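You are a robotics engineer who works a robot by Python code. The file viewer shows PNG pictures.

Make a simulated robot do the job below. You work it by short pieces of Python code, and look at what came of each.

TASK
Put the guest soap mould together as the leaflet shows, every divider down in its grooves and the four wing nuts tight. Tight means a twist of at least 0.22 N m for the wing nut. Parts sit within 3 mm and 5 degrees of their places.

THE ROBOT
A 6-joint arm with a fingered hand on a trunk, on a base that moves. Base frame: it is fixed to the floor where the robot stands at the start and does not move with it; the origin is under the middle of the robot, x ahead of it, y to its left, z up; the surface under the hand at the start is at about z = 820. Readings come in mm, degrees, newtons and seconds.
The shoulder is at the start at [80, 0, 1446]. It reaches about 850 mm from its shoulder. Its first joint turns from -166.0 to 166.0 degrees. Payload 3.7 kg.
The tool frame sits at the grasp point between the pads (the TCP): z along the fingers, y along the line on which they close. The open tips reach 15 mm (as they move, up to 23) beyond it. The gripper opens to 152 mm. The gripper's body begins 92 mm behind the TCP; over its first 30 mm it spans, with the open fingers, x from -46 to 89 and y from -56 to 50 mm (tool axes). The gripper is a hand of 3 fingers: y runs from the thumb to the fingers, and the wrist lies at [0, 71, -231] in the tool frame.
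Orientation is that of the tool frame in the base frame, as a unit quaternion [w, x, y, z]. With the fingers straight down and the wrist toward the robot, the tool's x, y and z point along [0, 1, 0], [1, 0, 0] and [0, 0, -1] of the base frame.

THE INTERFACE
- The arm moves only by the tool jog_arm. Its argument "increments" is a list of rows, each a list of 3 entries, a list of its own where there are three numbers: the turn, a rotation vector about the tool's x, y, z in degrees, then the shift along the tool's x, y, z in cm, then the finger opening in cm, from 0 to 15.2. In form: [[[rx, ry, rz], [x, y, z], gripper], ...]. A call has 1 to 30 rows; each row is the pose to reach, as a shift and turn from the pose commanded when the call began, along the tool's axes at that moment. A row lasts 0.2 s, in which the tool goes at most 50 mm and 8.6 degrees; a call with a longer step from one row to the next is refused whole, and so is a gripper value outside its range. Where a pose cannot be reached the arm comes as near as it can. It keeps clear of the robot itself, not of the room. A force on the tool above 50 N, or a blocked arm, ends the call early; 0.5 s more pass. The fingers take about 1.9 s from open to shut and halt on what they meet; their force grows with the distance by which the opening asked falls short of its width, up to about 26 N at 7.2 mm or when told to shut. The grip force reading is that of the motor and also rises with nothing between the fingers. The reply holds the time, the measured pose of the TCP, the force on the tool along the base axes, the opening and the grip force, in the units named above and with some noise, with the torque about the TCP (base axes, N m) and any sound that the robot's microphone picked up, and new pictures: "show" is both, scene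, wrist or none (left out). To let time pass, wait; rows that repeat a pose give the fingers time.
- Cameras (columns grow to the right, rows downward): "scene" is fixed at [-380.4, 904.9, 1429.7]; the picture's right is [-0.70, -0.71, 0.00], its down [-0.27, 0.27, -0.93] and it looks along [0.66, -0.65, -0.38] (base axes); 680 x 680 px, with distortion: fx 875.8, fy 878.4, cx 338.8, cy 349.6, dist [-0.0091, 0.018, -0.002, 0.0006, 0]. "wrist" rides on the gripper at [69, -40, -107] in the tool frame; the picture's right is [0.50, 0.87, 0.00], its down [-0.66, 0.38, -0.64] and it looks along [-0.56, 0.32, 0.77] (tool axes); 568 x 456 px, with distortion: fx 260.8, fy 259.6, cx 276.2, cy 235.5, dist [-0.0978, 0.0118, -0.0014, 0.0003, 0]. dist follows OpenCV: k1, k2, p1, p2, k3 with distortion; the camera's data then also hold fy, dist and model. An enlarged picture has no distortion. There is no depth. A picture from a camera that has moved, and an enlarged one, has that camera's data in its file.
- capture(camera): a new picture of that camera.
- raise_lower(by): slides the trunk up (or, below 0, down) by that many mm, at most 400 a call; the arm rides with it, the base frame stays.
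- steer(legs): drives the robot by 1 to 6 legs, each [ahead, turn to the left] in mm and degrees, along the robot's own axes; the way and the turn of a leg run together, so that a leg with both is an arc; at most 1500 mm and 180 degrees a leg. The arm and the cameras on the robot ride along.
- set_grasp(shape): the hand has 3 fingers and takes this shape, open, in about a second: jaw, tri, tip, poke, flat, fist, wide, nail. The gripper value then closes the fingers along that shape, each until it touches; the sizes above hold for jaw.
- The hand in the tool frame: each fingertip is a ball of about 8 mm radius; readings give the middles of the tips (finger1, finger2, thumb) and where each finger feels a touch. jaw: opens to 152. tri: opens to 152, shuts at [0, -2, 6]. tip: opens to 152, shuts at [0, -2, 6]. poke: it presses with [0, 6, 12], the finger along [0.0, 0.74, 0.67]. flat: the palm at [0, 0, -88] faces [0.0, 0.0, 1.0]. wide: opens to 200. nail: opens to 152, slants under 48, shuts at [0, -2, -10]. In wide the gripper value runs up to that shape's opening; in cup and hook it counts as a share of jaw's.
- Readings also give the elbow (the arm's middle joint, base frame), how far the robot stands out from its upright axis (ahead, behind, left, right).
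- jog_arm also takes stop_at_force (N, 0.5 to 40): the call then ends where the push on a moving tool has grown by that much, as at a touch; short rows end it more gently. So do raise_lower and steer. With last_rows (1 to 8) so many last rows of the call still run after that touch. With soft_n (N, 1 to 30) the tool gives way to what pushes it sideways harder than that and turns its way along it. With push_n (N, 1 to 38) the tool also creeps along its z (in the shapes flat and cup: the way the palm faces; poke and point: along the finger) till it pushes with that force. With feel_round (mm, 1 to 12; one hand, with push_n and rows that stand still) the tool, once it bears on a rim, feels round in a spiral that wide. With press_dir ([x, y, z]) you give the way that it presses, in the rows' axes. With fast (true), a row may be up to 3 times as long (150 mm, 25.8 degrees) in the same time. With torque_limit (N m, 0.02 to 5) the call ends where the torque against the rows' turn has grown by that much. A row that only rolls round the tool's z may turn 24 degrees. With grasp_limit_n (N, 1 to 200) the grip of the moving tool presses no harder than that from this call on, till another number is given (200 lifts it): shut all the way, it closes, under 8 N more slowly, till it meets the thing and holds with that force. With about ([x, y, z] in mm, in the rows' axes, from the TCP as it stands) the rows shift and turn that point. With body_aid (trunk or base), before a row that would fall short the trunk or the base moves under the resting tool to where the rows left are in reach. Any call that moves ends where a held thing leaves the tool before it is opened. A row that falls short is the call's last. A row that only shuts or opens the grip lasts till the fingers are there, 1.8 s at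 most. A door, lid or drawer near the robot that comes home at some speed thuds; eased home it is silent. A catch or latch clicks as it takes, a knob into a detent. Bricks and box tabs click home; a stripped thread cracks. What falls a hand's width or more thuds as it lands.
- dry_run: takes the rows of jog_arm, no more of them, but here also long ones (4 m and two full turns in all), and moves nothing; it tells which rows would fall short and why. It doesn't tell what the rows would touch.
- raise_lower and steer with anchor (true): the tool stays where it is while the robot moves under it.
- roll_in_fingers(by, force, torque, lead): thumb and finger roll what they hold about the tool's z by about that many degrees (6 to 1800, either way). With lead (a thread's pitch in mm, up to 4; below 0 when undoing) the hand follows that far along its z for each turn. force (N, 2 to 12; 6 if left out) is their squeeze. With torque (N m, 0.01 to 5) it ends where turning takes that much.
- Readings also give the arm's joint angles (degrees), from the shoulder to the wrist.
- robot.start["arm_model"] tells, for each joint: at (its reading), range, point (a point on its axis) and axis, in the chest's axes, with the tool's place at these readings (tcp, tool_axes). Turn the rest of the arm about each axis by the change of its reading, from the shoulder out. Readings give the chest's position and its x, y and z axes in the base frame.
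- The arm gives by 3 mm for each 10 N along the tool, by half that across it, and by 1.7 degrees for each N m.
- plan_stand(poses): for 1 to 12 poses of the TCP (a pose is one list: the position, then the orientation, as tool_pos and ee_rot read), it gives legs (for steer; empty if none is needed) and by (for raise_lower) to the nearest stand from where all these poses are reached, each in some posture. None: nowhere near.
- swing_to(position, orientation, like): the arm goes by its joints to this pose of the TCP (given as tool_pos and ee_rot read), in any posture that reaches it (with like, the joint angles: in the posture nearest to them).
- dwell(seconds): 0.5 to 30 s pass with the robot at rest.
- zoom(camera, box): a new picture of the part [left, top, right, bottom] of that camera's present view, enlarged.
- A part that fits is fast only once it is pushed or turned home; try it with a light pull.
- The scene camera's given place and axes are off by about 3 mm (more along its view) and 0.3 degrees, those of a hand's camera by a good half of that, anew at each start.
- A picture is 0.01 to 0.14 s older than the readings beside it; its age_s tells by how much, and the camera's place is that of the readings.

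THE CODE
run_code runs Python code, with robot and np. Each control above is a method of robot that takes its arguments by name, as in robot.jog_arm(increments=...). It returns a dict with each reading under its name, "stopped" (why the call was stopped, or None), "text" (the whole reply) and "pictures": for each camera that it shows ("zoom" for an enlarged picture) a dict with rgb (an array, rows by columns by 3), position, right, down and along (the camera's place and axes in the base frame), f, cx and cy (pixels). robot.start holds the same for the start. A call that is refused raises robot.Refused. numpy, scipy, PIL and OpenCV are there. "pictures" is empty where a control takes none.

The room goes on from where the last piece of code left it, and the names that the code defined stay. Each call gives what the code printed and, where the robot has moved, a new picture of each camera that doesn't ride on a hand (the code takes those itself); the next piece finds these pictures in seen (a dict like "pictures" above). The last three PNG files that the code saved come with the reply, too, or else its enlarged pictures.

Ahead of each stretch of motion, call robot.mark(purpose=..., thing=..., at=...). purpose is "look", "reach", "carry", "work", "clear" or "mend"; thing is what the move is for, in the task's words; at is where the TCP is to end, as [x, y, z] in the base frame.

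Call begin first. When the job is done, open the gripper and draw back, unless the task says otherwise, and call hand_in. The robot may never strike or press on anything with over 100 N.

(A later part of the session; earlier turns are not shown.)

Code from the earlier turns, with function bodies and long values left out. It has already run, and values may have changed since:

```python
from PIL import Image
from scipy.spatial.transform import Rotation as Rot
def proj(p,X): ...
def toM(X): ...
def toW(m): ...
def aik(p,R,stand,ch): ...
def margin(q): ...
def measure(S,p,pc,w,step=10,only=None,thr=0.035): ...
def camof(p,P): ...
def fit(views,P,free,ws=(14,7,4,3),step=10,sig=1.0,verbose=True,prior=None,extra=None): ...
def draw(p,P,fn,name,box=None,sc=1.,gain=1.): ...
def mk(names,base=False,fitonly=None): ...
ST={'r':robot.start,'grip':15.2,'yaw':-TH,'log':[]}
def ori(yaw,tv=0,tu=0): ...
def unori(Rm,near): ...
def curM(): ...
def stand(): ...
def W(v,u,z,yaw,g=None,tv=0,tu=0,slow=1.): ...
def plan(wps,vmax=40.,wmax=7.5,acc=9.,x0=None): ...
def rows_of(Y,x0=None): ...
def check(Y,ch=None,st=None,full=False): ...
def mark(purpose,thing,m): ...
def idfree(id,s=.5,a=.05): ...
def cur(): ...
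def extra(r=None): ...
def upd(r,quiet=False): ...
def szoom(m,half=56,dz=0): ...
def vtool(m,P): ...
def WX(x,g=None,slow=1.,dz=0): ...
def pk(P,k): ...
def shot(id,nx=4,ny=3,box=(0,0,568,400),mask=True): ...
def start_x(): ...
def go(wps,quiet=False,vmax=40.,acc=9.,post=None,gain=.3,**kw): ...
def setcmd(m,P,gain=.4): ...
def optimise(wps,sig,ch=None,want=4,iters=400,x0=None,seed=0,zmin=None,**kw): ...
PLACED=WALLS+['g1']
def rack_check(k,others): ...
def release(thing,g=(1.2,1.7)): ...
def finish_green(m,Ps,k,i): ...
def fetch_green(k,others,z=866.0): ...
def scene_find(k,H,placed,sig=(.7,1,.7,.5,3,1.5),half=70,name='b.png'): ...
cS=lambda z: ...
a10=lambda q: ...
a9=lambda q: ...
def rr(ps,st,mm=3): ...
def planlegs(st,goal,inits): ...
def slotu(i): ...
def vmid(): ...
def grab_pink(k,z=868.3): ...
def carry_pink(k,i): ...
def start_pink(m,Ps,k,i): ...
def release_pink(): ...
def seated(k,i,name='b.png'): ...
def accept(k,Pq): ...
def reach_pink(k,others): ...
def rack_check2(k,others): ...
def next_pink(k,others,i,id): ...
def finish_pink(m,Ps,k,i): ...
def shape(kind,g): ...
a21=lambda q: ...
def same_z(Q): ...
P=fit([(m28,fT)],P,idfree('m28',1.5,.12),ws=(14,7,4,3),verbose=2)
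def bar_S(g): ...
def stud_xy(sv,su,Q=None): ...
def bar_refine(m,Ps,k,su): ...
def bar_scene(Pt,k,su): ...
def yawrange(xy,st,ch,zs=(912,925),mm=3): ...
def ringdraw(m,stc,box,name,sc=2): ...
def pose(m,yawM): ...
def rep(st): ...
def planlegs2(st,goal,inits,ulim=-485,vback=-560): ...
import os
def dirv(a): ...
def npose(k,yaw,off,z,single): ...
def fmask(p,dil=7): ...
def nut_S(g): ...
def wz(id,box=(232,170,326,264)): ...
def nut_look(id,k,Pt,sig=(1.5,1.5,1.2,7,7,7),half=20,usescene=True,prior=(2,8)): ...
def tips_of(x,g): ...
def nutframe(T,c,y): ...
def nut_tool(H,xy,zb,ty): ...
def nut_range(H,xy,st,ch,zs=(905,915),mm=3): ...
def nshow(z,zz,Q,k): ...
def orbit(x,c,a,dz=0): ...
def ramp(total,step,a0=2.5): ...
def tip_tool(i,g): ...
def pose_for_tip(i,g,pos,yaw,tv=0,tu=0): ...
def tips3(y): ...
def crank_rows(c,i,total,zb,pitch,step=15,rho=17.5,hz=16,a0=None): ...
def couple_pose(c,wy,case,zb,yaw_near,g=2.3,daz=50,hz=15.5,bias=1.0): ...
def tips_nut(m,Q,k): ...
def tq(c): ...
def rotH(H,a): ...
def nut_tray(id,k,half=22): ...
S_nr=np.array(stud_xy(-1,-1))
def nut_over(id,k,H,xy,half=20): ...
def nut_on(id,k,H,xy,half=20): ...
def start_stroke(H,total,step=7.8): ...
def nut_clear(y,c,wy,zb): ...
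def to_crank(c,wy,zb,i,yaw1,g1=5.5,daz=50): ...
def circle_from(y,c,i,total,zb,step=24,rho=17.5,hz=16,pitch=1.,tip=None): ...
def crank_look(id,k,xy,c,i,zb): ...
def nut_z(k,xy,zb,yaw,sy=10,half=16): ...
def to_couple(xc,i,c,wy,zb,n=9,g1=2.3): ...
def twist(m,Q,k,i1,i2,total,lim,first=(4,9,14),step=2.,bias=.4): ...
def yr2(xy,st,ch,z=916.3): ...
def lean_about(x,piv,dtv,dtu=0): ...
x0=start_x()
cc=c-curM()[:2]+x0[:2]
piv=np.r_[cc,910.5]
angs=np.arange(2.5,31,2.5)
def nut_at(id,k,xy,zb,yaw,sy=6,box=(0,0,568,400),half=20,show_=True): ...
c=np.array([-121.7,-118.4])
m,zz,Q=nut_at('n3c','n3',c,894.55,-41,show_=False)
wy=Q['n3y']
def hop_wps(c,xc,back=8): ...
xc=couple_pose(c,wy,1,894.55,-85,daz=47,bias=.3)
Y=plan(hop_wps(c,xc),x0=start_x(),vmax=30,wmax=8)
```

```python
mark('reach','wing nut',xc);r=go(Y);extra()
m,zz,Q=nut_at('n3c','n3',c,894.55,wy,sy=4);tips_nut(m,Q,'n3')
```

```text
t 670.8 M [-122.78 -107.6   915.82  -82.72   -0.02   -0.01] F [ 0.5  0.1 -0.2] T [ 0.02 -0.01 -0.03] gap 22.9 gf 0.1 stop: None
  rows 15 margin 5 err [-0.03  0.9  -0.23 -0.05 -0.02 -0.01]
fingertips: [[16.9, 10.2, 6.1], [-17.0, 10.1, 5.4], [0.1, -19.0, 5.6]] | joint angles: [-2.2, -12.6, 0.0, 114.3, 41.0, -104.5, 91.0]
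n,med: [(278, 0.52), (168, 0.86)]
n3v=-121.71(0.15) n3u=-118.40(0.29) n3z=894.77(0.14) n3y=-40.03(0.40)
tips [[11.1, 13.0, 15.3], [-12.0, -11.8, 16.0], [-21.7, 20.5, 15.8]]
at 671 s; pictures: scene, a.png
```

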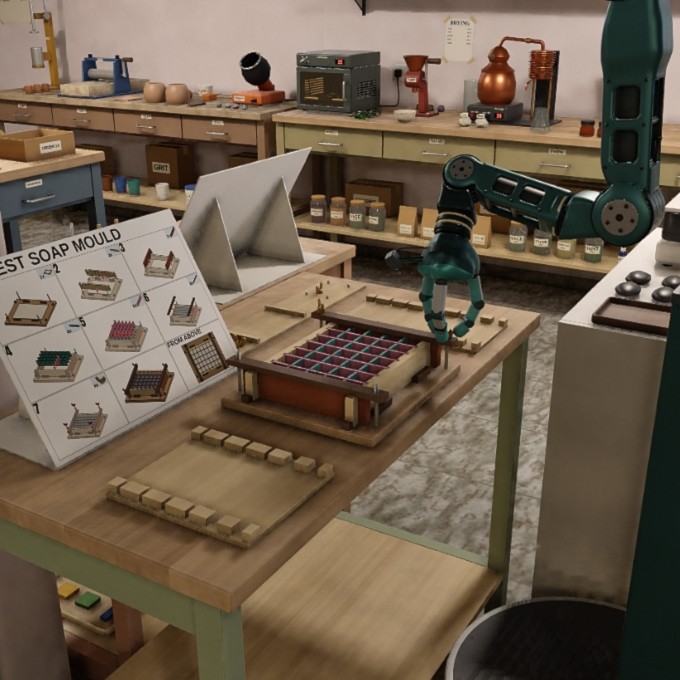

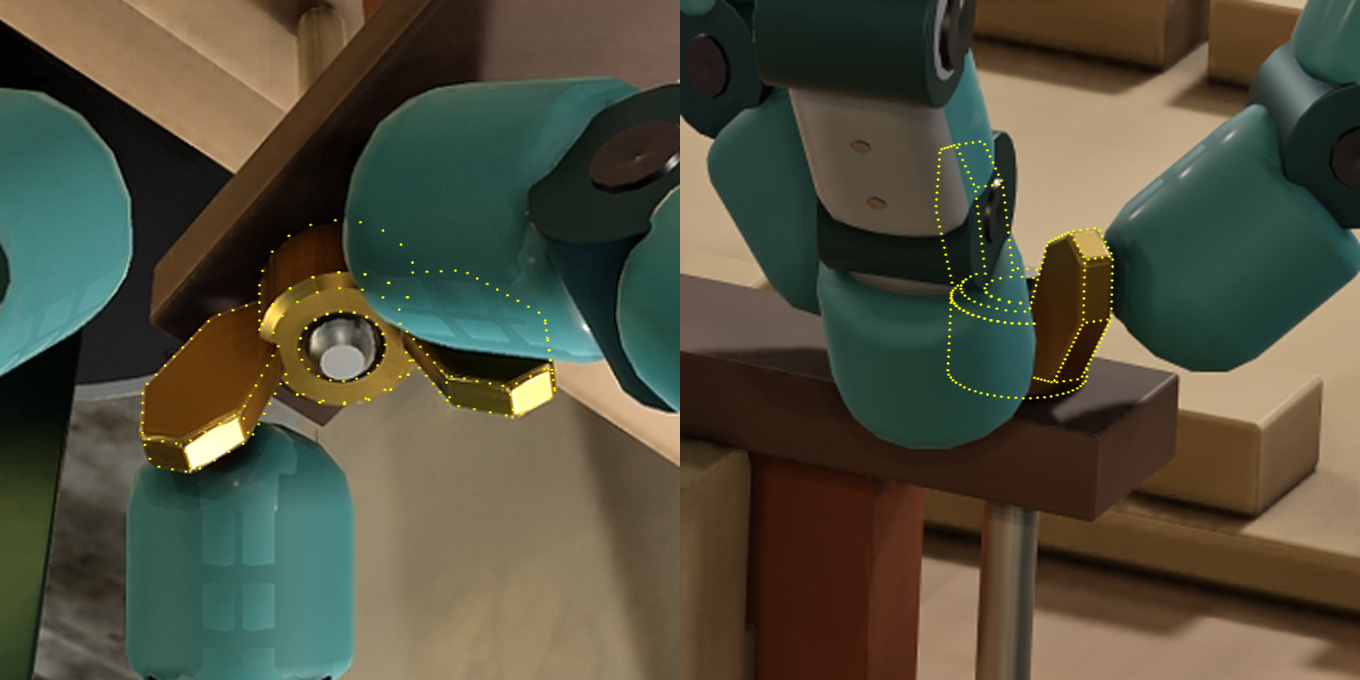

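```python
def twist_rows(m,Q,k,i_lat,i_soft,yaw_end,step=4.,bias=.6,lean=None,free=15):
    o=tips_nut(m,Q,k);mid=(o[i_lat,:2]+o[i_soft,:2])/2;wy=Q[k+'y'];mid[1]+=bias*np.sign(o[i_soft,1]);sh=-(mid[0]*dirv(wy)+mid[1]*dirv(wy+90))
    p,R=vtool(m,Q);x0=start_x();cc=pk(Q,k)[:2]-toM(p)[:2]+x0[:2];print('shift',sh);total=x0[3]-yaw_end
    a0=[a for a in (3.5,9,15) if a<=free];st_=a0[-1] if a0 else 0;n=int(np.ceil((total-st_)/step));angs=np.r_[a0,np.linspace(st_,total,n+1)[1:]];Y=[]
    for j,a in enumerate(angs):
        x=orbit(x0+np.r_[sh*min(1,(j+1)/3),0,0,0,0],cc,-a)
        if lean: x=lean_about(x,np.r_[cc,x0[2]-6],lean(x[3]))
        Y.append(np.r_[x,ST['grip']])
    Y=np.array(Y);check(Y);print(robot.dry_run(increments=rows_of(Y,x0))['text'].split('\n')[0]);return Y
lean_nr=lambda y:-7.2*np.clip((-y-115)/40,0,1)
Y=twist_rows(m,Q,'n3',0,1,-160,lean=lean_nr)
wy=Q['n3y'];mark('work','wing nut',Y[-1]);r=go(Y,torque_limit=.3);extra();tq(c)
m,zz,Q=nut_at('n3c','n3',c,894.45,wy-(-82.7-curM()[3])+20,sy=8);tips_nut(m,Q,'n3')
```

```text
tips [[11.1, 13.0, 15.3], [-12.0, -11.8, 16.0], [-21.7, 20.5, 15.8]]
shift [ 0.32 -0.3 ]
19 rows; min margin 2.1 at row 18; max joint step 5
every row is in reach
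t 676.7 M [-111.42 -115.85  914.7  -159.72   -7.3    -0.15] F [-0.   1.5 -1.1] T [ 0.03 -0.01  0.22] gap 22.4 gf 0.1 stop: None
  rows 19 margin 2 err [-0.59  0.08  0.04  0.28 -0.09 -0.15]
fingertips: [[16.9, 10.2, 6.1], [-17.8, 10.2, 5.4], [0.1, -19.0, 5.6]] | touch: [[16.4, 15.0, 6.3], [-16.0, 4.7, 5.8], -] | joint angles: [-13.4, -17.9, 0.0, 119.6, 8.1, -69.5, 169.7]
F [-0.   1.5 -1.1] Tz about stud 0.235
n,med: [(258, 0.41), (28, 0.5)]
n3v=-121.67(0.19) n3u=-118.39(0.29) n3z=894.45(0.19) n3y=-94.27(0.54)
tips [[16.7, 7.4, 14.5], [-14.8, -6.9, 16.5], [-10.7, 26.8, 12.1]]
at 677 s; pictures: scene, a.png
```

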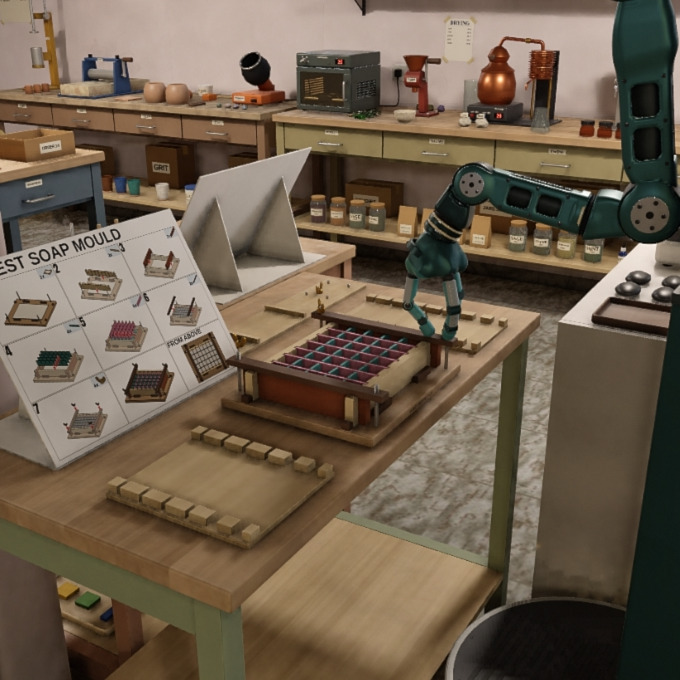

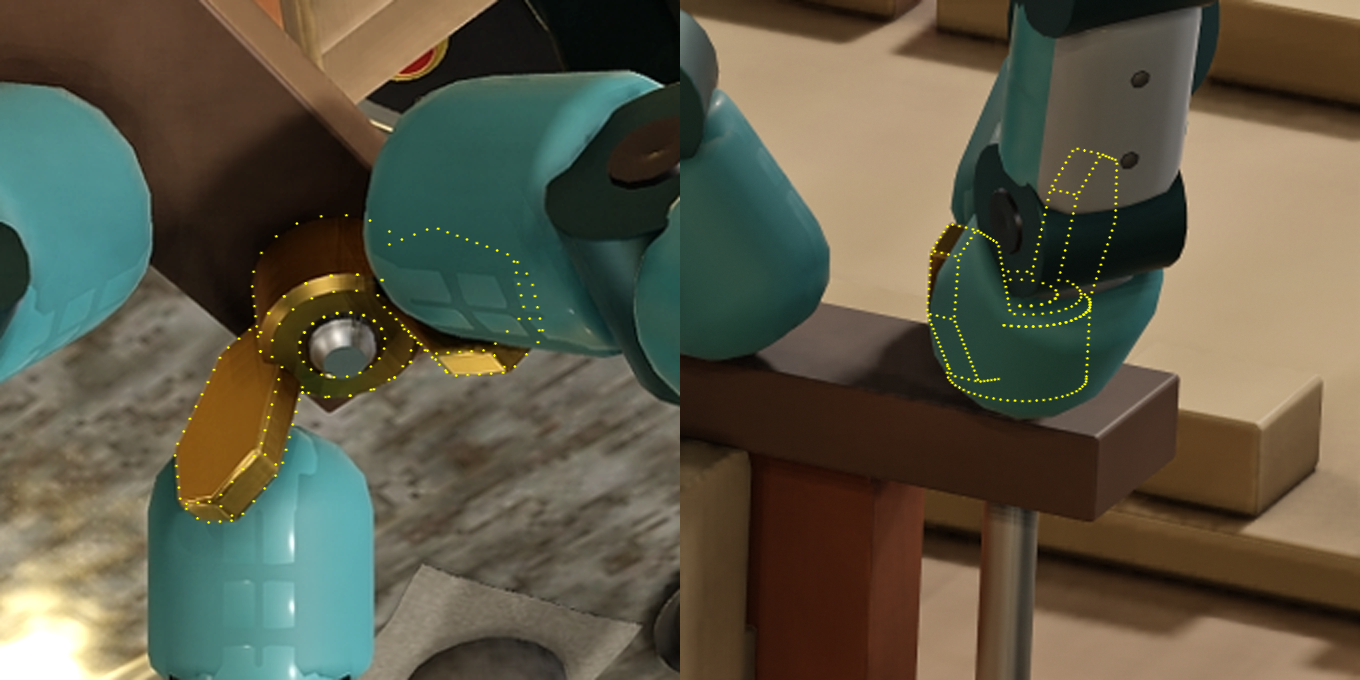

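```python
wy=Q['n3y'];xc=couple_pose(c,wy,-1,894.45,-80,g=2.0,daz=49,hz=16.2,bias=.2);print(xc)
wps=hop_wps(c,xc,back=10);wps[2]['g']=2.0;wps[1]['g']=2.3;wps[0]['g']=2.3
Y=plan(wps,x0=start_x(),vmax=30,wmax=8);Y[:,6]=np.where(np.arange(len(Y))>=5,2.0,2.3);check(Y)
for y in Y: print(y.round(0),np.array(nut_clear(y,c,wy,894.45)))
print(robot.dry_run(increments=rows_of(Y,start_x()))['text'])
```

```text
[-128.29 -124.72  916.65  -75.27    0.      0.  ]
16 rows; min margin 1.5 at row 13; max joint step 9
[-111. -116.  915. -158.   -7.   -0.    2.] [ 6.6  5.  22.4]
[-111. -115.  916. -155.   -7.   -1.    2.] [ 7.6  5.9 22.5]
[-112. -114.  919. -150.   -7.   -1.    2.] [ 8.8  7.  23. ]
[-112. -113.  933. -145.   -5.   -1.    2.] [14.8 14.1 23.9]
[-113. -114.  936. -137.   -4.   -1.    2.] [17.8 17.4 22.9]
[-115. -115.  937. -130.   -4.   -1.    2.] [18.8 18.8 20.2]
[-117. -116.  938. -122.   -3.   -1.    2.] [19.5 21.4 18.3]
[-119. -118.  938. -114.   -3.   -1.    2.] [19.8 22.3 16.6]
[-121. -119.  938. -107.   -2.   -1.    2.] [19.7 22.5 15.5]
[-124. -121.  938.  -99.   -1.   -0.    2.] [19.  23.1 15.2]
[-126. -122.  937.  -91.   -1.   -0.    2.] [17.9 23.4 15.1]
[-128. -124.  936.  -84.   -0.   -0.    2.] [16.5 22.9 15.5]
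[-129. -124.  935.  -79.    0.    0.    2.] [15.4 21.6 15.5]
[-128. -125.  928.  -76.    0.    0.    2.] [11.5 17.7 11.7]
[-128. -125.  921.  -75.    0.    0.    2.] [10.2 16.7 10.4]
[-128. -125.  917.  -75.    0.    0.    2.] [10.  16.7 10.3]
every row is in reach
fingertips at the last pose, as now bent (base frame): [[477.0, -190.0, 911.0], [446.0, -207.0, 911.0], [448.0, -173.0, 911.0]]
at 677 s; pictures: scene
```

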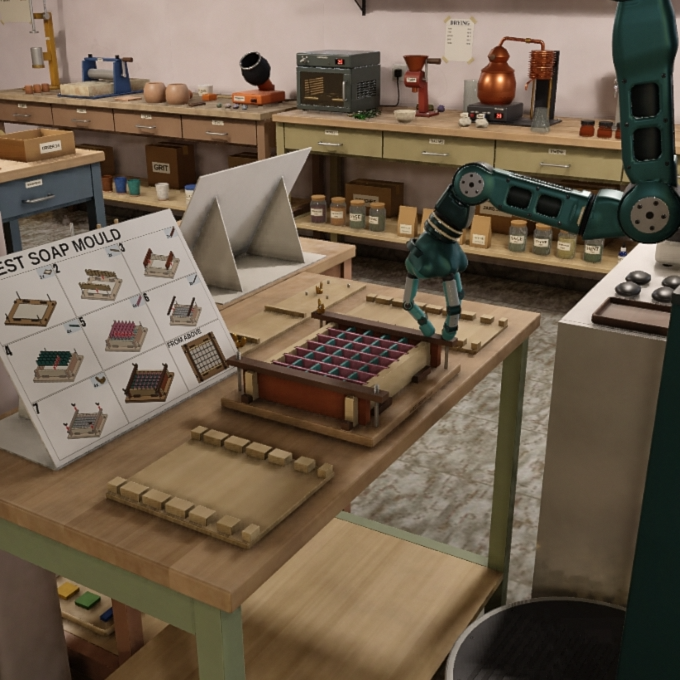

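```python
mark('reach','wing nut',xc);r=go(Y);extra()
m,zz,Q=nut_at('n3c','n3',c,894.45,wy,sy=4)
lean_nr2=lambda y:-7.*np.clip((-y-100)/40,0,1)
Y=twist_rows(m,Q,'n3',2,0,-140,step=3.5,lean=lean_nr2,bias=.4)
```

```text
t 680.2 M [-129.49 -126.05  917.63  -75.48   -0.15    0.25] F [-0.7  0.3  0. ] T [-0.02  0.01 -0.03] gap 19.8 gf 0.0 stop: None
  rows 16 margin 2 err [-1.19 -1.33  0.98 -0.21 -0.15  0.25]
fingertips: [[15.5, 9.3, 5.4], [-16.1, 8.9, 6.0], [0.3, -17.9, 6.2]] | joint angles: [2.2, -11.9, 0.0, 113.9, 40.9, -112.3, 82.3]
n,med: [(358, 0.5), (154, 0.62)]
n3v=-121.68(0.14) n3u=-118.37(0.29) n3z=894.54(0.13) n3y=-93.39(0.28)
tips [[11.9, 10.0, 17.1], [21.2, -20.3, 16.5], [-9.4, -12.9, 16.4]]
shift [1.12 1.2 ]
18 rows; min margin 5.2 at row 0; max joint step 4
every row is in reach
at 680 s; pictures: scene, a.png
```

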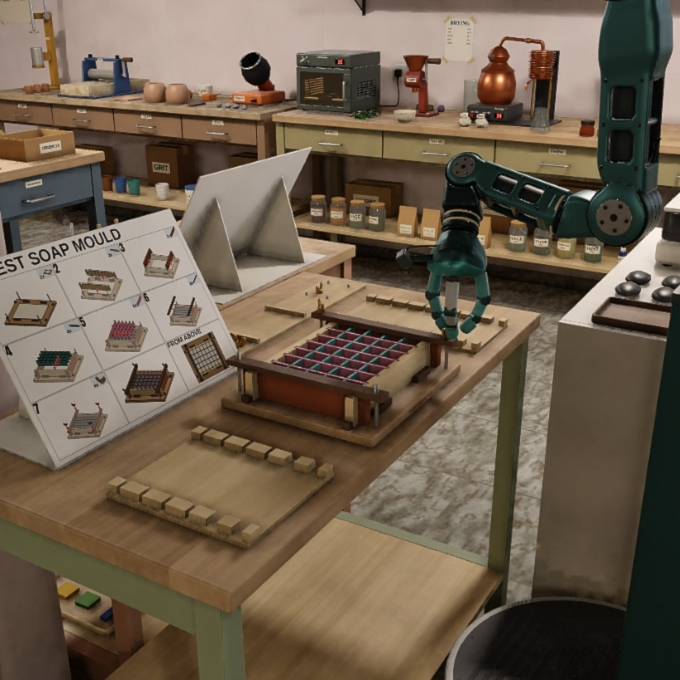

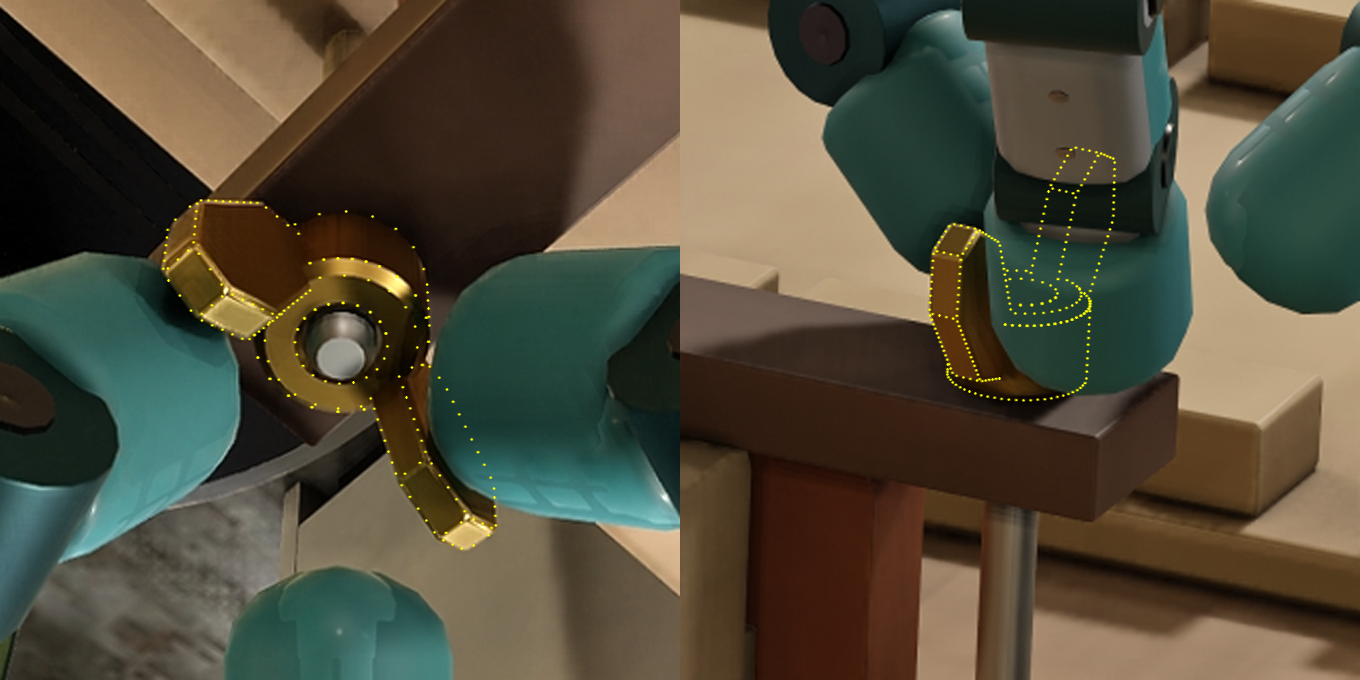

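```python
Y[:,2]-=np.minimum(1,np.arange(1,len(Y)+1)/3)*.8
wy=Q['n3y'];y0=curM()[3];mark('work','wing nut',Y[-1]);r=go(Y,torque_limit=.33);extra();tq(c)
m,zz,Q=nut_at('n3c','n3',c,894.35,wy-(y0-curM()[3])+21,sy=8);tips_nut(m,Q,'n3')
```

```text
t 684.3 M [-130.55 -117.75  916.99 -120.33   -3.34    0.23] F [-0.5 -1.6 -0.5] T [ 0.07 -0.03  0.26] gap 20.0 gf 0.0 stop: stopped in row 13: the torque grew by the amount asked; the commanded pose is now the measured one
  rows 18 margin 6 err [-2.25 -3.63 -0.15 19.68  3.61  0.15]
fingertips: [[17.2, 10.5, 7.0], [-16.1, 8.9, 6.0], [-0.3, -18.4, 5.7]] | touch: [[11.9, 9.9, 6.8], -, [5.6, -21.2, 2.2]] | joint angles: [-1.5, -19.2, 0.0, 119.9, 34.8, -83.7, 120.7] | stopped in row 13: the torque grew by the amount asked; the commanded pose is now the measured one
F [-0.5 -1.6 -0.5] Tz about stud 0.275
n,med: [(309, 0.35), (194, 0.46)]
n3v=-121.68(0.13) n3u=-118.41(0.28) n3z=894.54(0.13) n3y=-118.10(0.39)
tips [[15.1, 8.0, 14.1], [12.2, -25.1, 16.8], [-14.5, -8.3, 15.6]]
at 684 s; pictures: scene, a.png
```

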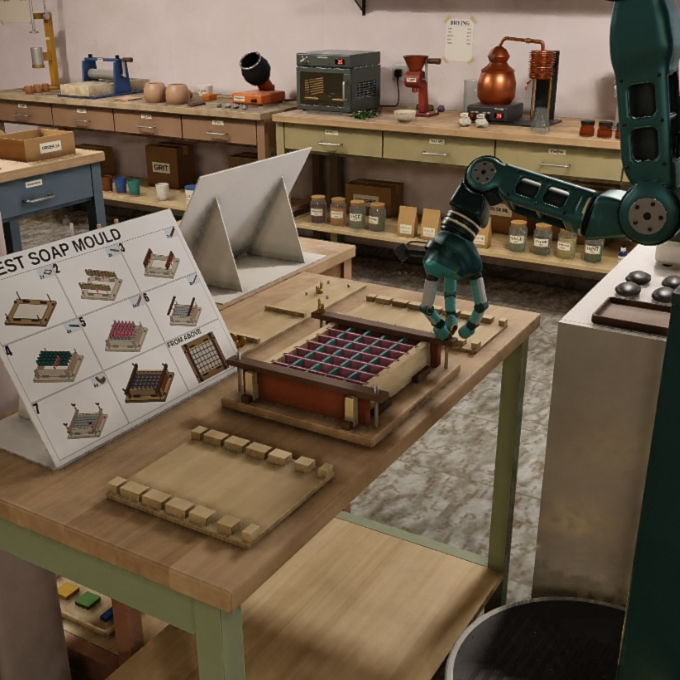

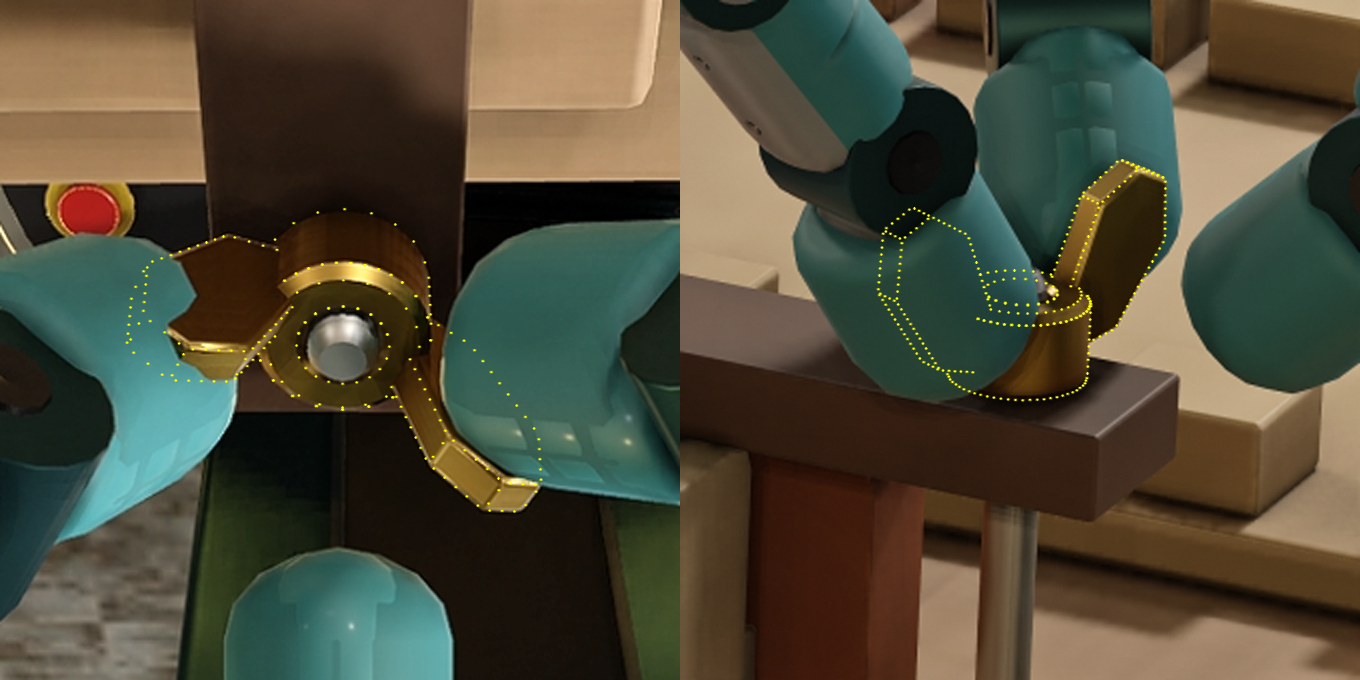

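```python
r=upd(robot.dwell(seconds=0.5));tq(c);ST['chain']=curM()
P.update({k:Q[k] for k in ('n3v','n3u','n3z','n3y')});P.update(n3rv=0,n3ru=0)
cf=np.array([126.75,-117.9]);Qf=nut_z('n2',cf,894.7,-46.6,sy=3);wy=Qf['n2y']
for case,yn in ((1,-85),(-1,-30)):
    xc=couple_pose(cf,wy,case,894.7,yn,g=2.0,daz=49,hz=16.2,bias=.2);print(xc)
    for ln in (0,4,8,12):
        print(ln,[round(margin(aik(x[:3],ori(*x[3:]),*stand()))) for x in [lean_about(orbit(xc,cf,-a,dz),np.r_[cf,910],ln) for a,dz in ((-3,19),(0,0),(10,0),(20,0),(40,0),(60,0))]])
```

```text
t 684.8 M [-130.81 -117.52  916.91 -120.26   -3.43    0.19] F [ 0.3 -2.3 -1. ] T [ 0.01 -0.05  0.24] gap 20.3 gf 0.1 stop: None
F [ 0.6 -1.8 -0.9] Tz about stud 0.256
n,med: [(655, 0.52)]
n2v=126.76(0.03) n2z=894.71(0.03) n2y=-44.68(0.12)
[ 126.21 -108.78  916.9   -85.68    0.      0.  ]
0 [19, 24, 29, 34, 45, 28]
4 [20, 25, 30, 36, 47, 30]
8 [21, 26, 32, 38, 50, 32]
12 [23, 28, 34, 40, 52, 34]
[ 127.29 -127.02  916.9   -25.68    0.      0.  ]
0 [-99, -99, -99, 7, 15, 22]
4 [1, 9, 8, 9, 14, 23]
8 [-1, 5, 6, 8, 15, 25]
12 [-1, 4, 6, 9, 16, 27]
at 685 s; pictures: scene, b.png
```

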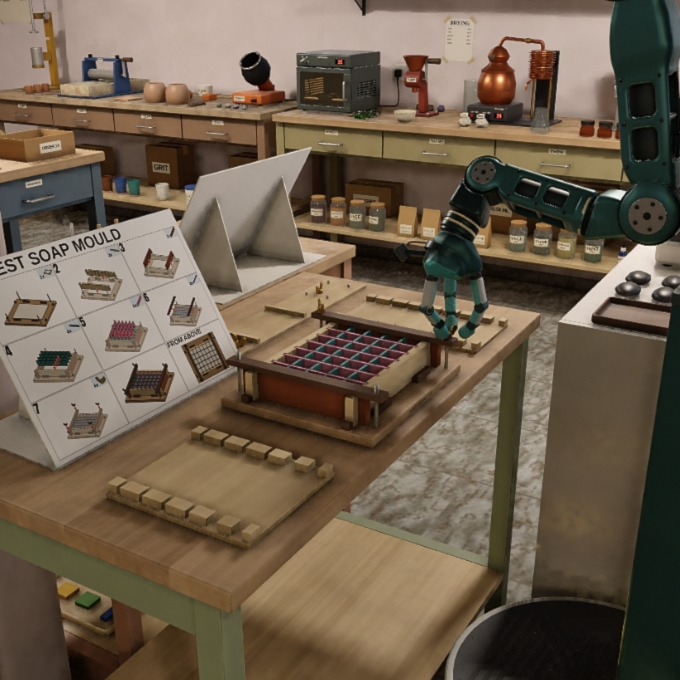

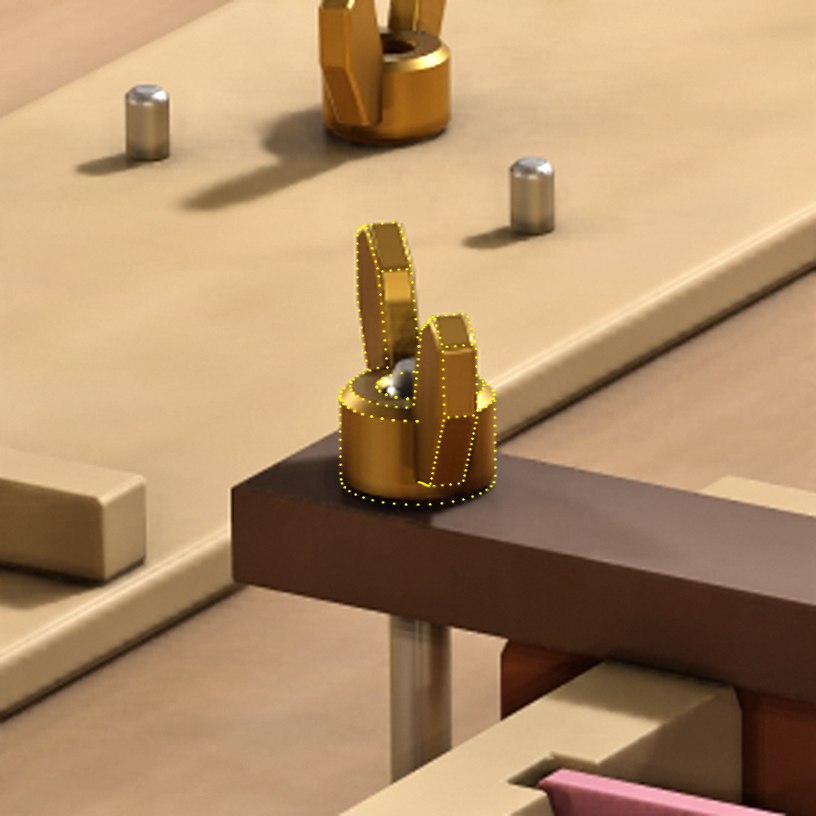

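```python
x0=start_x();cc=c-curM()[:2]+x0[:2]
Y=np.array([np.r_[lean_about(orbit(x0,cc,-a),np.r_[cc,910.5],-3.6*a/22),2.0] for a in (2,4.5,7.5,10.5,13.5,16.5,19.5,22)]);check(Y)
print(robot.dry_run(increments=rows_of(Y,x0))['text'].split('\n')[0])
wy=Q['n3y'];y0=curM()[3];mark('work','wing nut',Y[-1]);r=go(Y,torque_limit=.16);extra();tq(c)
m,zz,Q=nut_at('n3c','n3',c,894.35,wy-(y0-curM()[3])+2,sy=4);tips_nut(m,Q,'n3')
```

```text
8 rows; min margin 25.9 at row 7; max joint step 4
every row is in reach
t 688.3 M [-129.63 -113.63  916.64 -141.82   -6.36    1.44] F [ 1.5 -3.4  0. ] T [-0.01 -0.14  0.4 ] gap 20.8 gf 0.0 stop: None
  rows 8 margin 26 err [-0.23  0.54 -0.77  0.48  0.34 -0.03]
fingertips: [[16.7, 10.3, 6.1], [-16.1, 8.9, 6.0], [-0.3, -18.4, 5.7]] | touch: [[11.9, 9.6, 6.7], -, [5.0, -22.2, 0.6]] | joint angles: [-6.7, -20.4, 0.0, 121.2, 24.2, -73.7, 145.5]
F [ 1.5 -3.4  0. ] Tz about stud 0.420
n,med: [(291, 0.44), (264, 0.4)]
n3v=-121.64(0.13) n3u=-118.39(0.28) n3z=894.51(0.12) n3y=-138.23(0.57)
tips [[14.7, 7.2, 15.3], [11.3, -25.3, 18.1], [-15.0, -8.0, 15.1]]
at 688 s; pictures: scene, a.png
```

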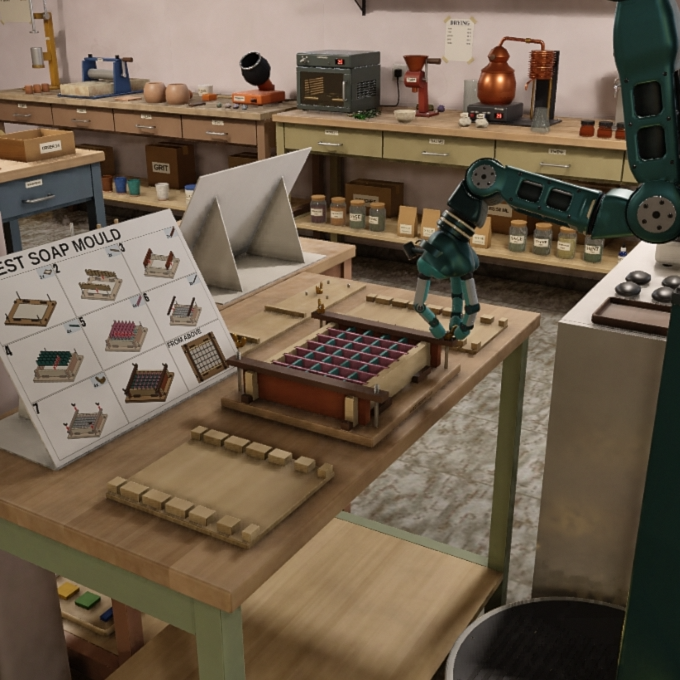

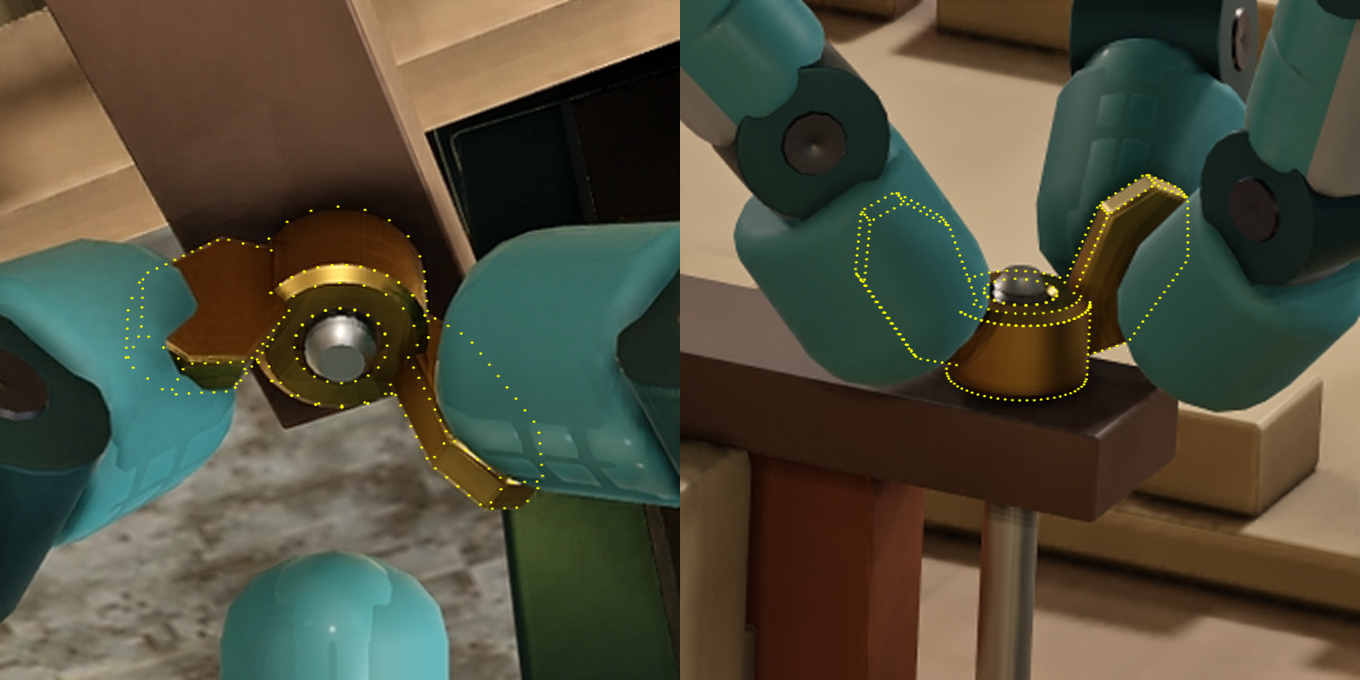

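```python
P.update(n3y=Q['n3y']);wy=Qf['n2y']
xc0=couple_pose(cf,wy,-1,894.7,-30,g=2.0,daz=48,hz=16.0,bias=.2);xc=lean_about(xc0,np.r_[cf,910.7],5);print(xc)
x0=start_x();a=orbit(x0,c,10,3);b=orbit(x0,c,16,22);b[4:]*=.6
hov=orbit(xc,cf,-5,19)
wps=[WX(a,slow=.5),WX(b),W(10,-122,945,-80,None,2,0),WX(hov+[-8,0,2,-3,0,0]),WX(hov,slow=.4)]
Y=plan(wps,x0=x0,vmax=40,wmax=8);check(Y,full=True);print(robot.dry_run(increments=rows_of(Y,x0))['text'].split('\n')[0])
for y in Y[:6]: print(np.array(nut_clear(y,c,Q['n3y'],894.5)))
for y in Y[-4:]: print(np.array(nut_clear(y,cf,wy,894.7)))
```

```text
[ 126.61 -127.03  916.71  -26.68    5.      0.  ]
[-129. -114.  917. -141.   -7.    1.    2.] [ -6. -20. 121.  25. -75. 145.] 26
[-130. -115.  918. -138.   -7.    1.    2.] [ -6. -19. 121.  26. -76. 142.] 26
[-130. -115.  919. -134.   -7.    0.    2.] [ -5. -19. 121.  28. -79. 138.] 26
[-130. -116.  926. -130.   -6.    0.    2.] [ -4. -19. 122.  29. -82. 134.] 25
[-130. -117.  940. -125.   -4.   -0.    2.] [ -3. -19. 125.  32. -85. 129.] 22
[-121. -118.  942. -118.   -2.   -0.    2.] [ -2. -17. 124.  35. -89. 121.] 23
[ -99. -119.  943. -110.   -1.   -0.    2.] [ -1. -13. 120.  38. -94. 115.] 21
[ -70. -119.  944. -102.   -0.   -0.    2.] [ -0.  -7. 115.  40. -99. 108.] 16
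[ -38. -120.  945.  -94.    1.   -0.    2.] [  -0.   -1.  109.   41. -103.  102.] 12
[  -9. -121.  945.  -86.    1.   -0.    2.] [  -0.    5.  102.   42. -106.   95.] 9
[  15. -122.  945.  -78.    2.   -0.    2.] [  -1.   10.   95.   41. -110.   88.] 5
[  34. -123.  945.  -70.    3.   -0.    2.] [  -1.   15.   89.   40. -113.   80.] 2
[  53. -124.  944.  -62.    4.   -0.    2.] [  -2.   19.   82.   38. -115.   72.] 0
[  71. -125.  943.  -55.    4.   -0.    2.] [  -2.   24.   75.   35. -117.   63.] -2
[  89. -126.  941.  -47.    5.   -0.    2.] [  -3.   28.   68.   31. -117.   54.] -2
[ 104. -127.  939.  -40.    5.   -0.    2.] [  -4.   32.   60.   28. -117.   47.] -2
[ 115. -127.  938.  -36.    5.   -0.    2.] [  -4.   36.   53.   25. -116.   41.] -1
[ 123. -127.  937.  -33.    5.   -0.    2.] [  -5.   39.   48.   23. -114.   37.] 1
[ 126. -127.  936.  -32.    5.   -0.    2.] [  -5.   40.   45.   22. -113.   36.] 2
19 rows; min margin -2.3 at row 14; max joint step 9
would fall short: row 14, 15, 16, 17, 18, 19 (row 14: joint 5 at its end (1 is at the shoulder); short by 12.0 mm and 6.0 degrees; another posture of the arm reaches the last pose; with body_aid the robot looks for a place from which the rows are in reach)
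[ 4.9 21.9  6.3]
[ 5.6 22.1  7. ]
[ 6.5 21.7  8. ]
[ 7.8 21.3  9.1]
[19.  26.4 19.2]
[25.8 22.3 19.4]
[19.6 40.1 28.7]
[17.1 31.  21. ]
[16.7 25.3 16.7]
[17.  22.7 14.8]
at 688 s; pictures: scene
```

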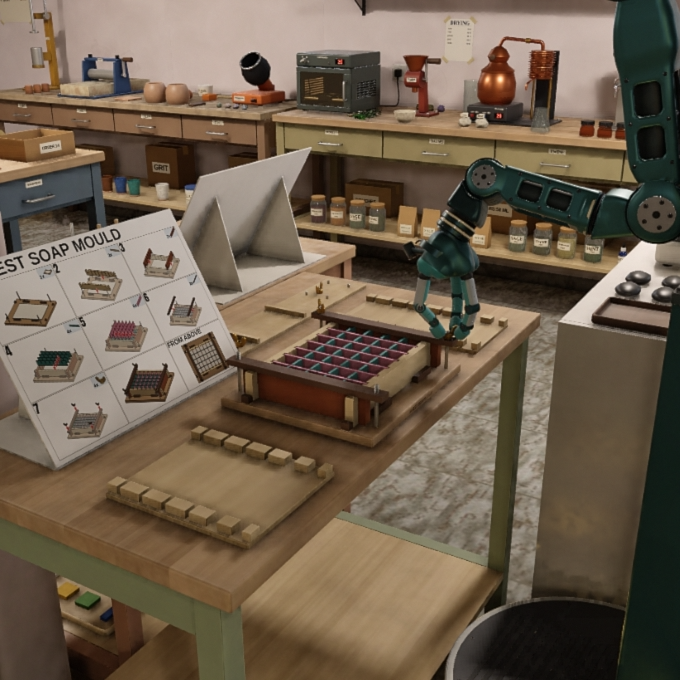

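```python
hov=orbit(xc,cf,-6,18.5)
wps=[WX(a,slow=.5),WX(b),W(20,-122,936,-88,None,0,0),W(100,-126,936,-52,None,3,0),WX(hov,slow=.6)]
wps=optimise(wps,[[0]*6,[0]*6,[20,10,4,10,4,5],[8,6,1,8,3,4],[0]*6],want=2.5,zmin=np.array([0,0,930,935,0]),vmax=40,wmax=8)
Y=plan(wps,x0=x0,vmax=40,wmax=8);check(Y);t=robot.dry_run(increments=rows_of(Y,x0))['text'].split('\n')[0];print(t)
print([min(nut_clear(y,cf,wy,894.7)) for y in Y[-7:]])
if t.startswith('every'):
    mark('reach','wing nut',xc);r=go(Y);extra()
    m,zz,Q=nut_at('n2c','n2',cf,894.7,wy,sy=0);tips_nut(m,Q,'n2')
```

```text
opt 21 rows, margin 1.9 [[-130.0, -116.0, 920.0, -132.0, -7.0, 0.0], [-130.0, -116.0, 939.0, -126.0, -4.0, -0.0], [18.0, -121.0, 936.0, -85.0, 0.0, -0.0], [105.0, -125.0, 936.0, -57.0, 2.0, 0.0], [126.0, -127.0, 935.0, -33.0, 5.0, -1.0]]
21 rows; min margin 1.9 at row 20; max joint step 10
every row is in reach
[np.float64(14.7), np.float64(14.0), np.float64(14.2), np.float64(14.8), np.float64(14.4), np.float64(14.3), np.float64(14.3)]
t 692.9 M [ 126.63 -128.83  934.86  -32.9     5.11   -0.71] F [-0.7 -0.   0.4] T [-0.    0.03  0.01] gap 19.4 gf 0.1 stop: None
  rows 21 margin 2 err [ 0.97 -1.87 -0.35 -0.22  0.13 -0.18]
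fingertips: [[14.7, 8.6, 5.8], [-16.1, 8.9, 6.0], [0.7, -18.8, 7.7]] | joint angles: [-4.5, 39.3, 0.0, 46.0, 22.2, -113.3, 36.7]
n,med: [(345, 0.37), (216, 1.23)]
n2v=126.40(0.18) n2u=-117.88(0.28) n2z=894.70(0.14) n2y=-45.55(0.24)
tips [[14.5, 10.4, 35.5], [21.7, -19.6, 34.2], [-8.8, -9.2, 30.9]]
at 693 s; pictures: scene, a.png
```

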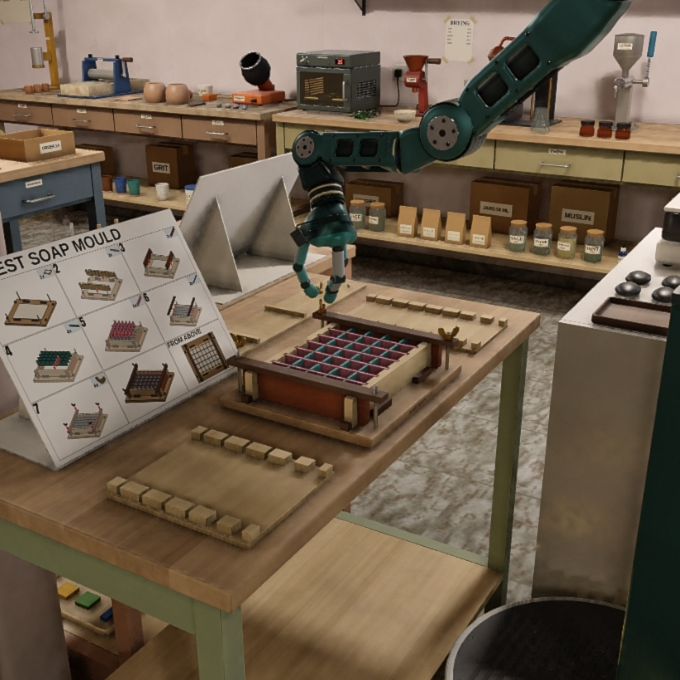

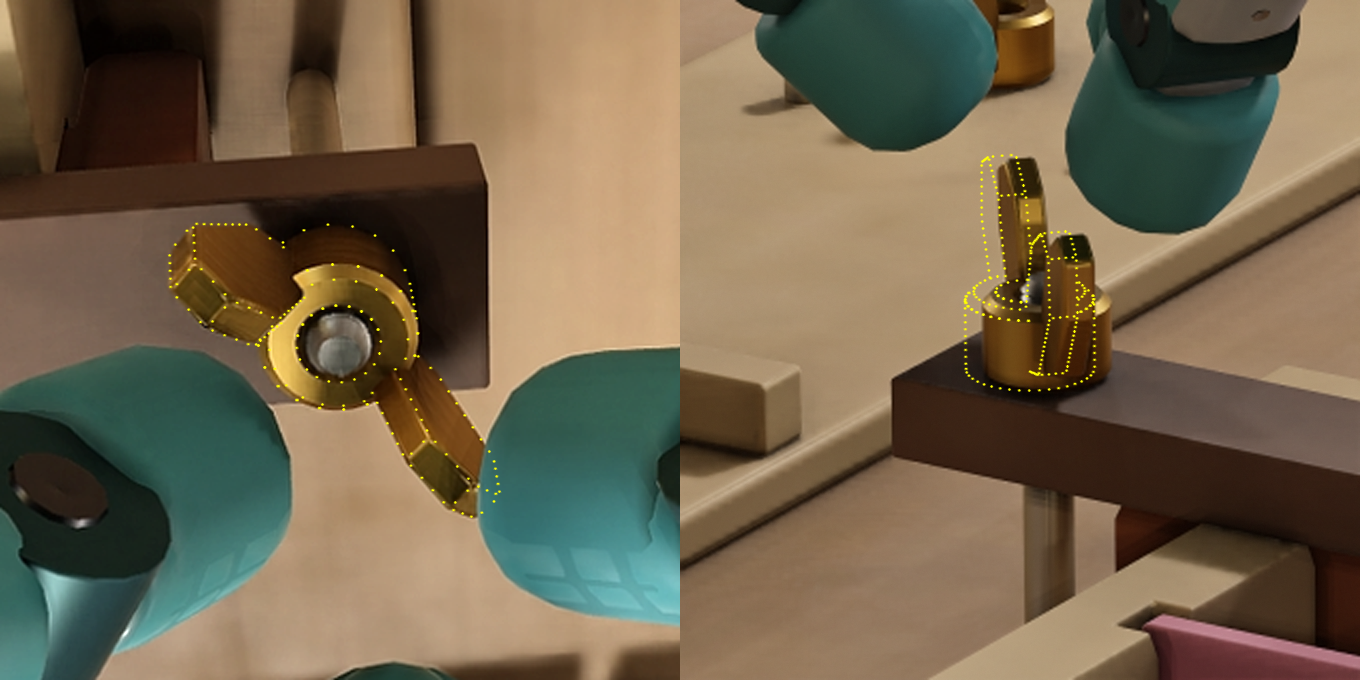

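```python
def moved(P,dv,du,dy,names):
    Q=dict(P);o=np.array([P['bv'],P['bu']]);R=Rot.from_euler('z',dy,degrees=True).as_matrix()[:2,:2]
    for k in names:
        p=o+R@(np.array([P[k+'v'],P[k+'u']])-o)+[dv,du];Q[k+'v'],Q[k+'u'],Q[k+'y']=float(p[0]),float(p[1]),P[k+'y']+dy
    Q['bv']+=dv;Q['bu']+=du;Q['byaw']+=dy;return Q
ON=['n2','n3'];P.update(n2v=cf[0],n2u=cf[1],n2y=wy,n2z=894.71,n3v=-121.68,n3u=-118.4,n3z=894.5)
P.update(B1z=884.95,B1rv=0,B1ru=0)
def refit_mould(extra_views=(),draw_=True):
    global P
    names=PLACED+ON;f0=mk(names,True,[k for k in names if k[0]!='B']);fn=lambda Q:f0(moved(Q,Q.get('gv',0),Q.get('gu',0),Q.get('gy',0),names))
    zs=[szoom([a,b,865],55) for a in (-85,85) for b in (-85,95)];free={'gv':2,'gu':2,'gy':1}
    for m in extra_views: free|=idfree(m['id'],.8,.1)
    Q=fit([(p,fn) for p in zs+list(extra_views)],P,free,ws=(10,6,4,3))
    P=moved(P,Q['gv'],Q['gu'],Q['gy'],names);print('base',round(P['bv'],2),round(P['bu'],2),round(P['byaw'],2),[np.round(stud_xy(a,b),1) for a,b in ((1,-1),(-1,-1),(-1,1),(1,1))])
    if draw_: draw(szoom([0,0,870],135),P,mk(names,True),'b.png',sc=1.6)
refit_mould()
```

```text
n,med: [(857, 0.58), (1274, 0.58), (1423, 0.58), (676, 0.6)]
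gv=-1.08(0.03) gu=0.83(0.05) gy=-0.59(0.02)
base 1.45 6.64 -0.49 [array([ 124.7, -118.8]), array([-123.9, -116.7]), array([-121.8,  132.1]), array([126.8, 130. ])]
at 693 s; pictures: b.png
```

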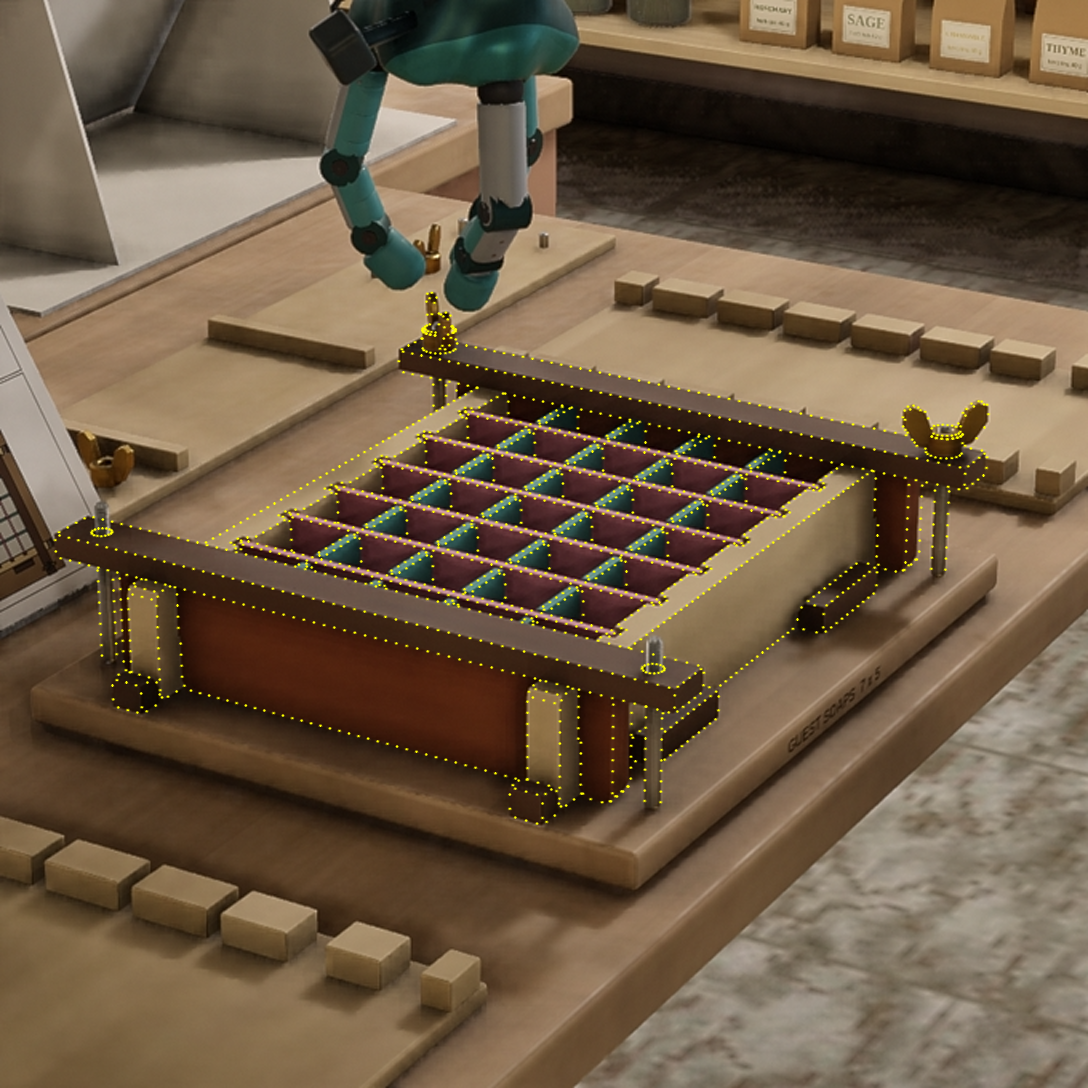

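```python
cf=np.array([P['n2v'],P['n2u']]);m,zz,Q=nut_at('n2c','n2',cf,894.7,P['n2y'],sy=0,show_=False);tips_nut(m,Q,'n2');cf=pk(Q,'n2')[:2];wy=Q['n2y']
setcmd(m,Q,.6)
xc0=couple_pose(cf,wy,-1,894.7,-30,g=2.0,daz=48,hz=16.3,bias=.2);xc=lean_about(xc0,np.r_[cf,911],4.5);print(xc)
r=go([WX(orbit(xc,cf,-2,13),slow=.1),WX(xc,slow=.12)],stop_at_force=3);extra()
m,zz,Q=nut_at('n2c','n2',cf,894.7,wy,sy=0)
Y=twist_rows(m,Q,'n2',2,0,-163,step=5,bias=.4,lean=lambda y:-4.5*np.clip((-y-30)/40,0,1))
```

```text
n,med: [(347, 0.33), (512, 0.49)]
n2v=124.39(0.17) n2u=-118.41(0.28) n2z=894.53(0.12) n2y=-45.39(0.13)
tips [[14.7, 10.2, 35.3], [21.7, -19.7, 34.0], [-8.8, -9.2, 30.7]]
visual tool [ 126.35 -129.3   934.37  -32.87    5.02   -0.75] minus fused [-0.28 -0.47 -0.48  0.03 -0.09 -0.04] minus chain [ 0.4  -1.77 -0.73 -0.13  0.   -0.17]
[ 124.19 -127.55  917.    -27.39    4.5     0.  ]
t 695.0 M [ 124.31 -127.17  917.24  -27.81    4.57   -0.21] F [-0.6 -0.2 -0.5] T [ 0.01 -0.02  0.01] gap 19.4 gf 0.0 stop: None
  rows 8 margin 2 err [ 0.13  0.37  0.24 -0.42  0.07 -0.21]
fingertips: [[14.7, 8.6, 5.8], [-16.1, 8.9, 6.0], [0.7, -18.8, 7.7]] | joint angles: [-5.0, 42.3, 0.0, 35.9, 19.1, -108.8, 29.7]
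n,med: [(309, 0.37), (418, 0.62)]
n2v=124.31(0.18) n2u=-118.41(0.28) n2z=894.54(0.12) n2y=-45.73(0.18)
tips [[10.2, 9.9, 17.1], [20.1, -19.2, 15.9], [-11.3, -11.7, 12.8]]
shift [ 0.71 -0.07]
28 rows; min margin 3.2 at row 27; max joint step 6
every row is in reach
at 695 s; pictures: scene, a.png
```

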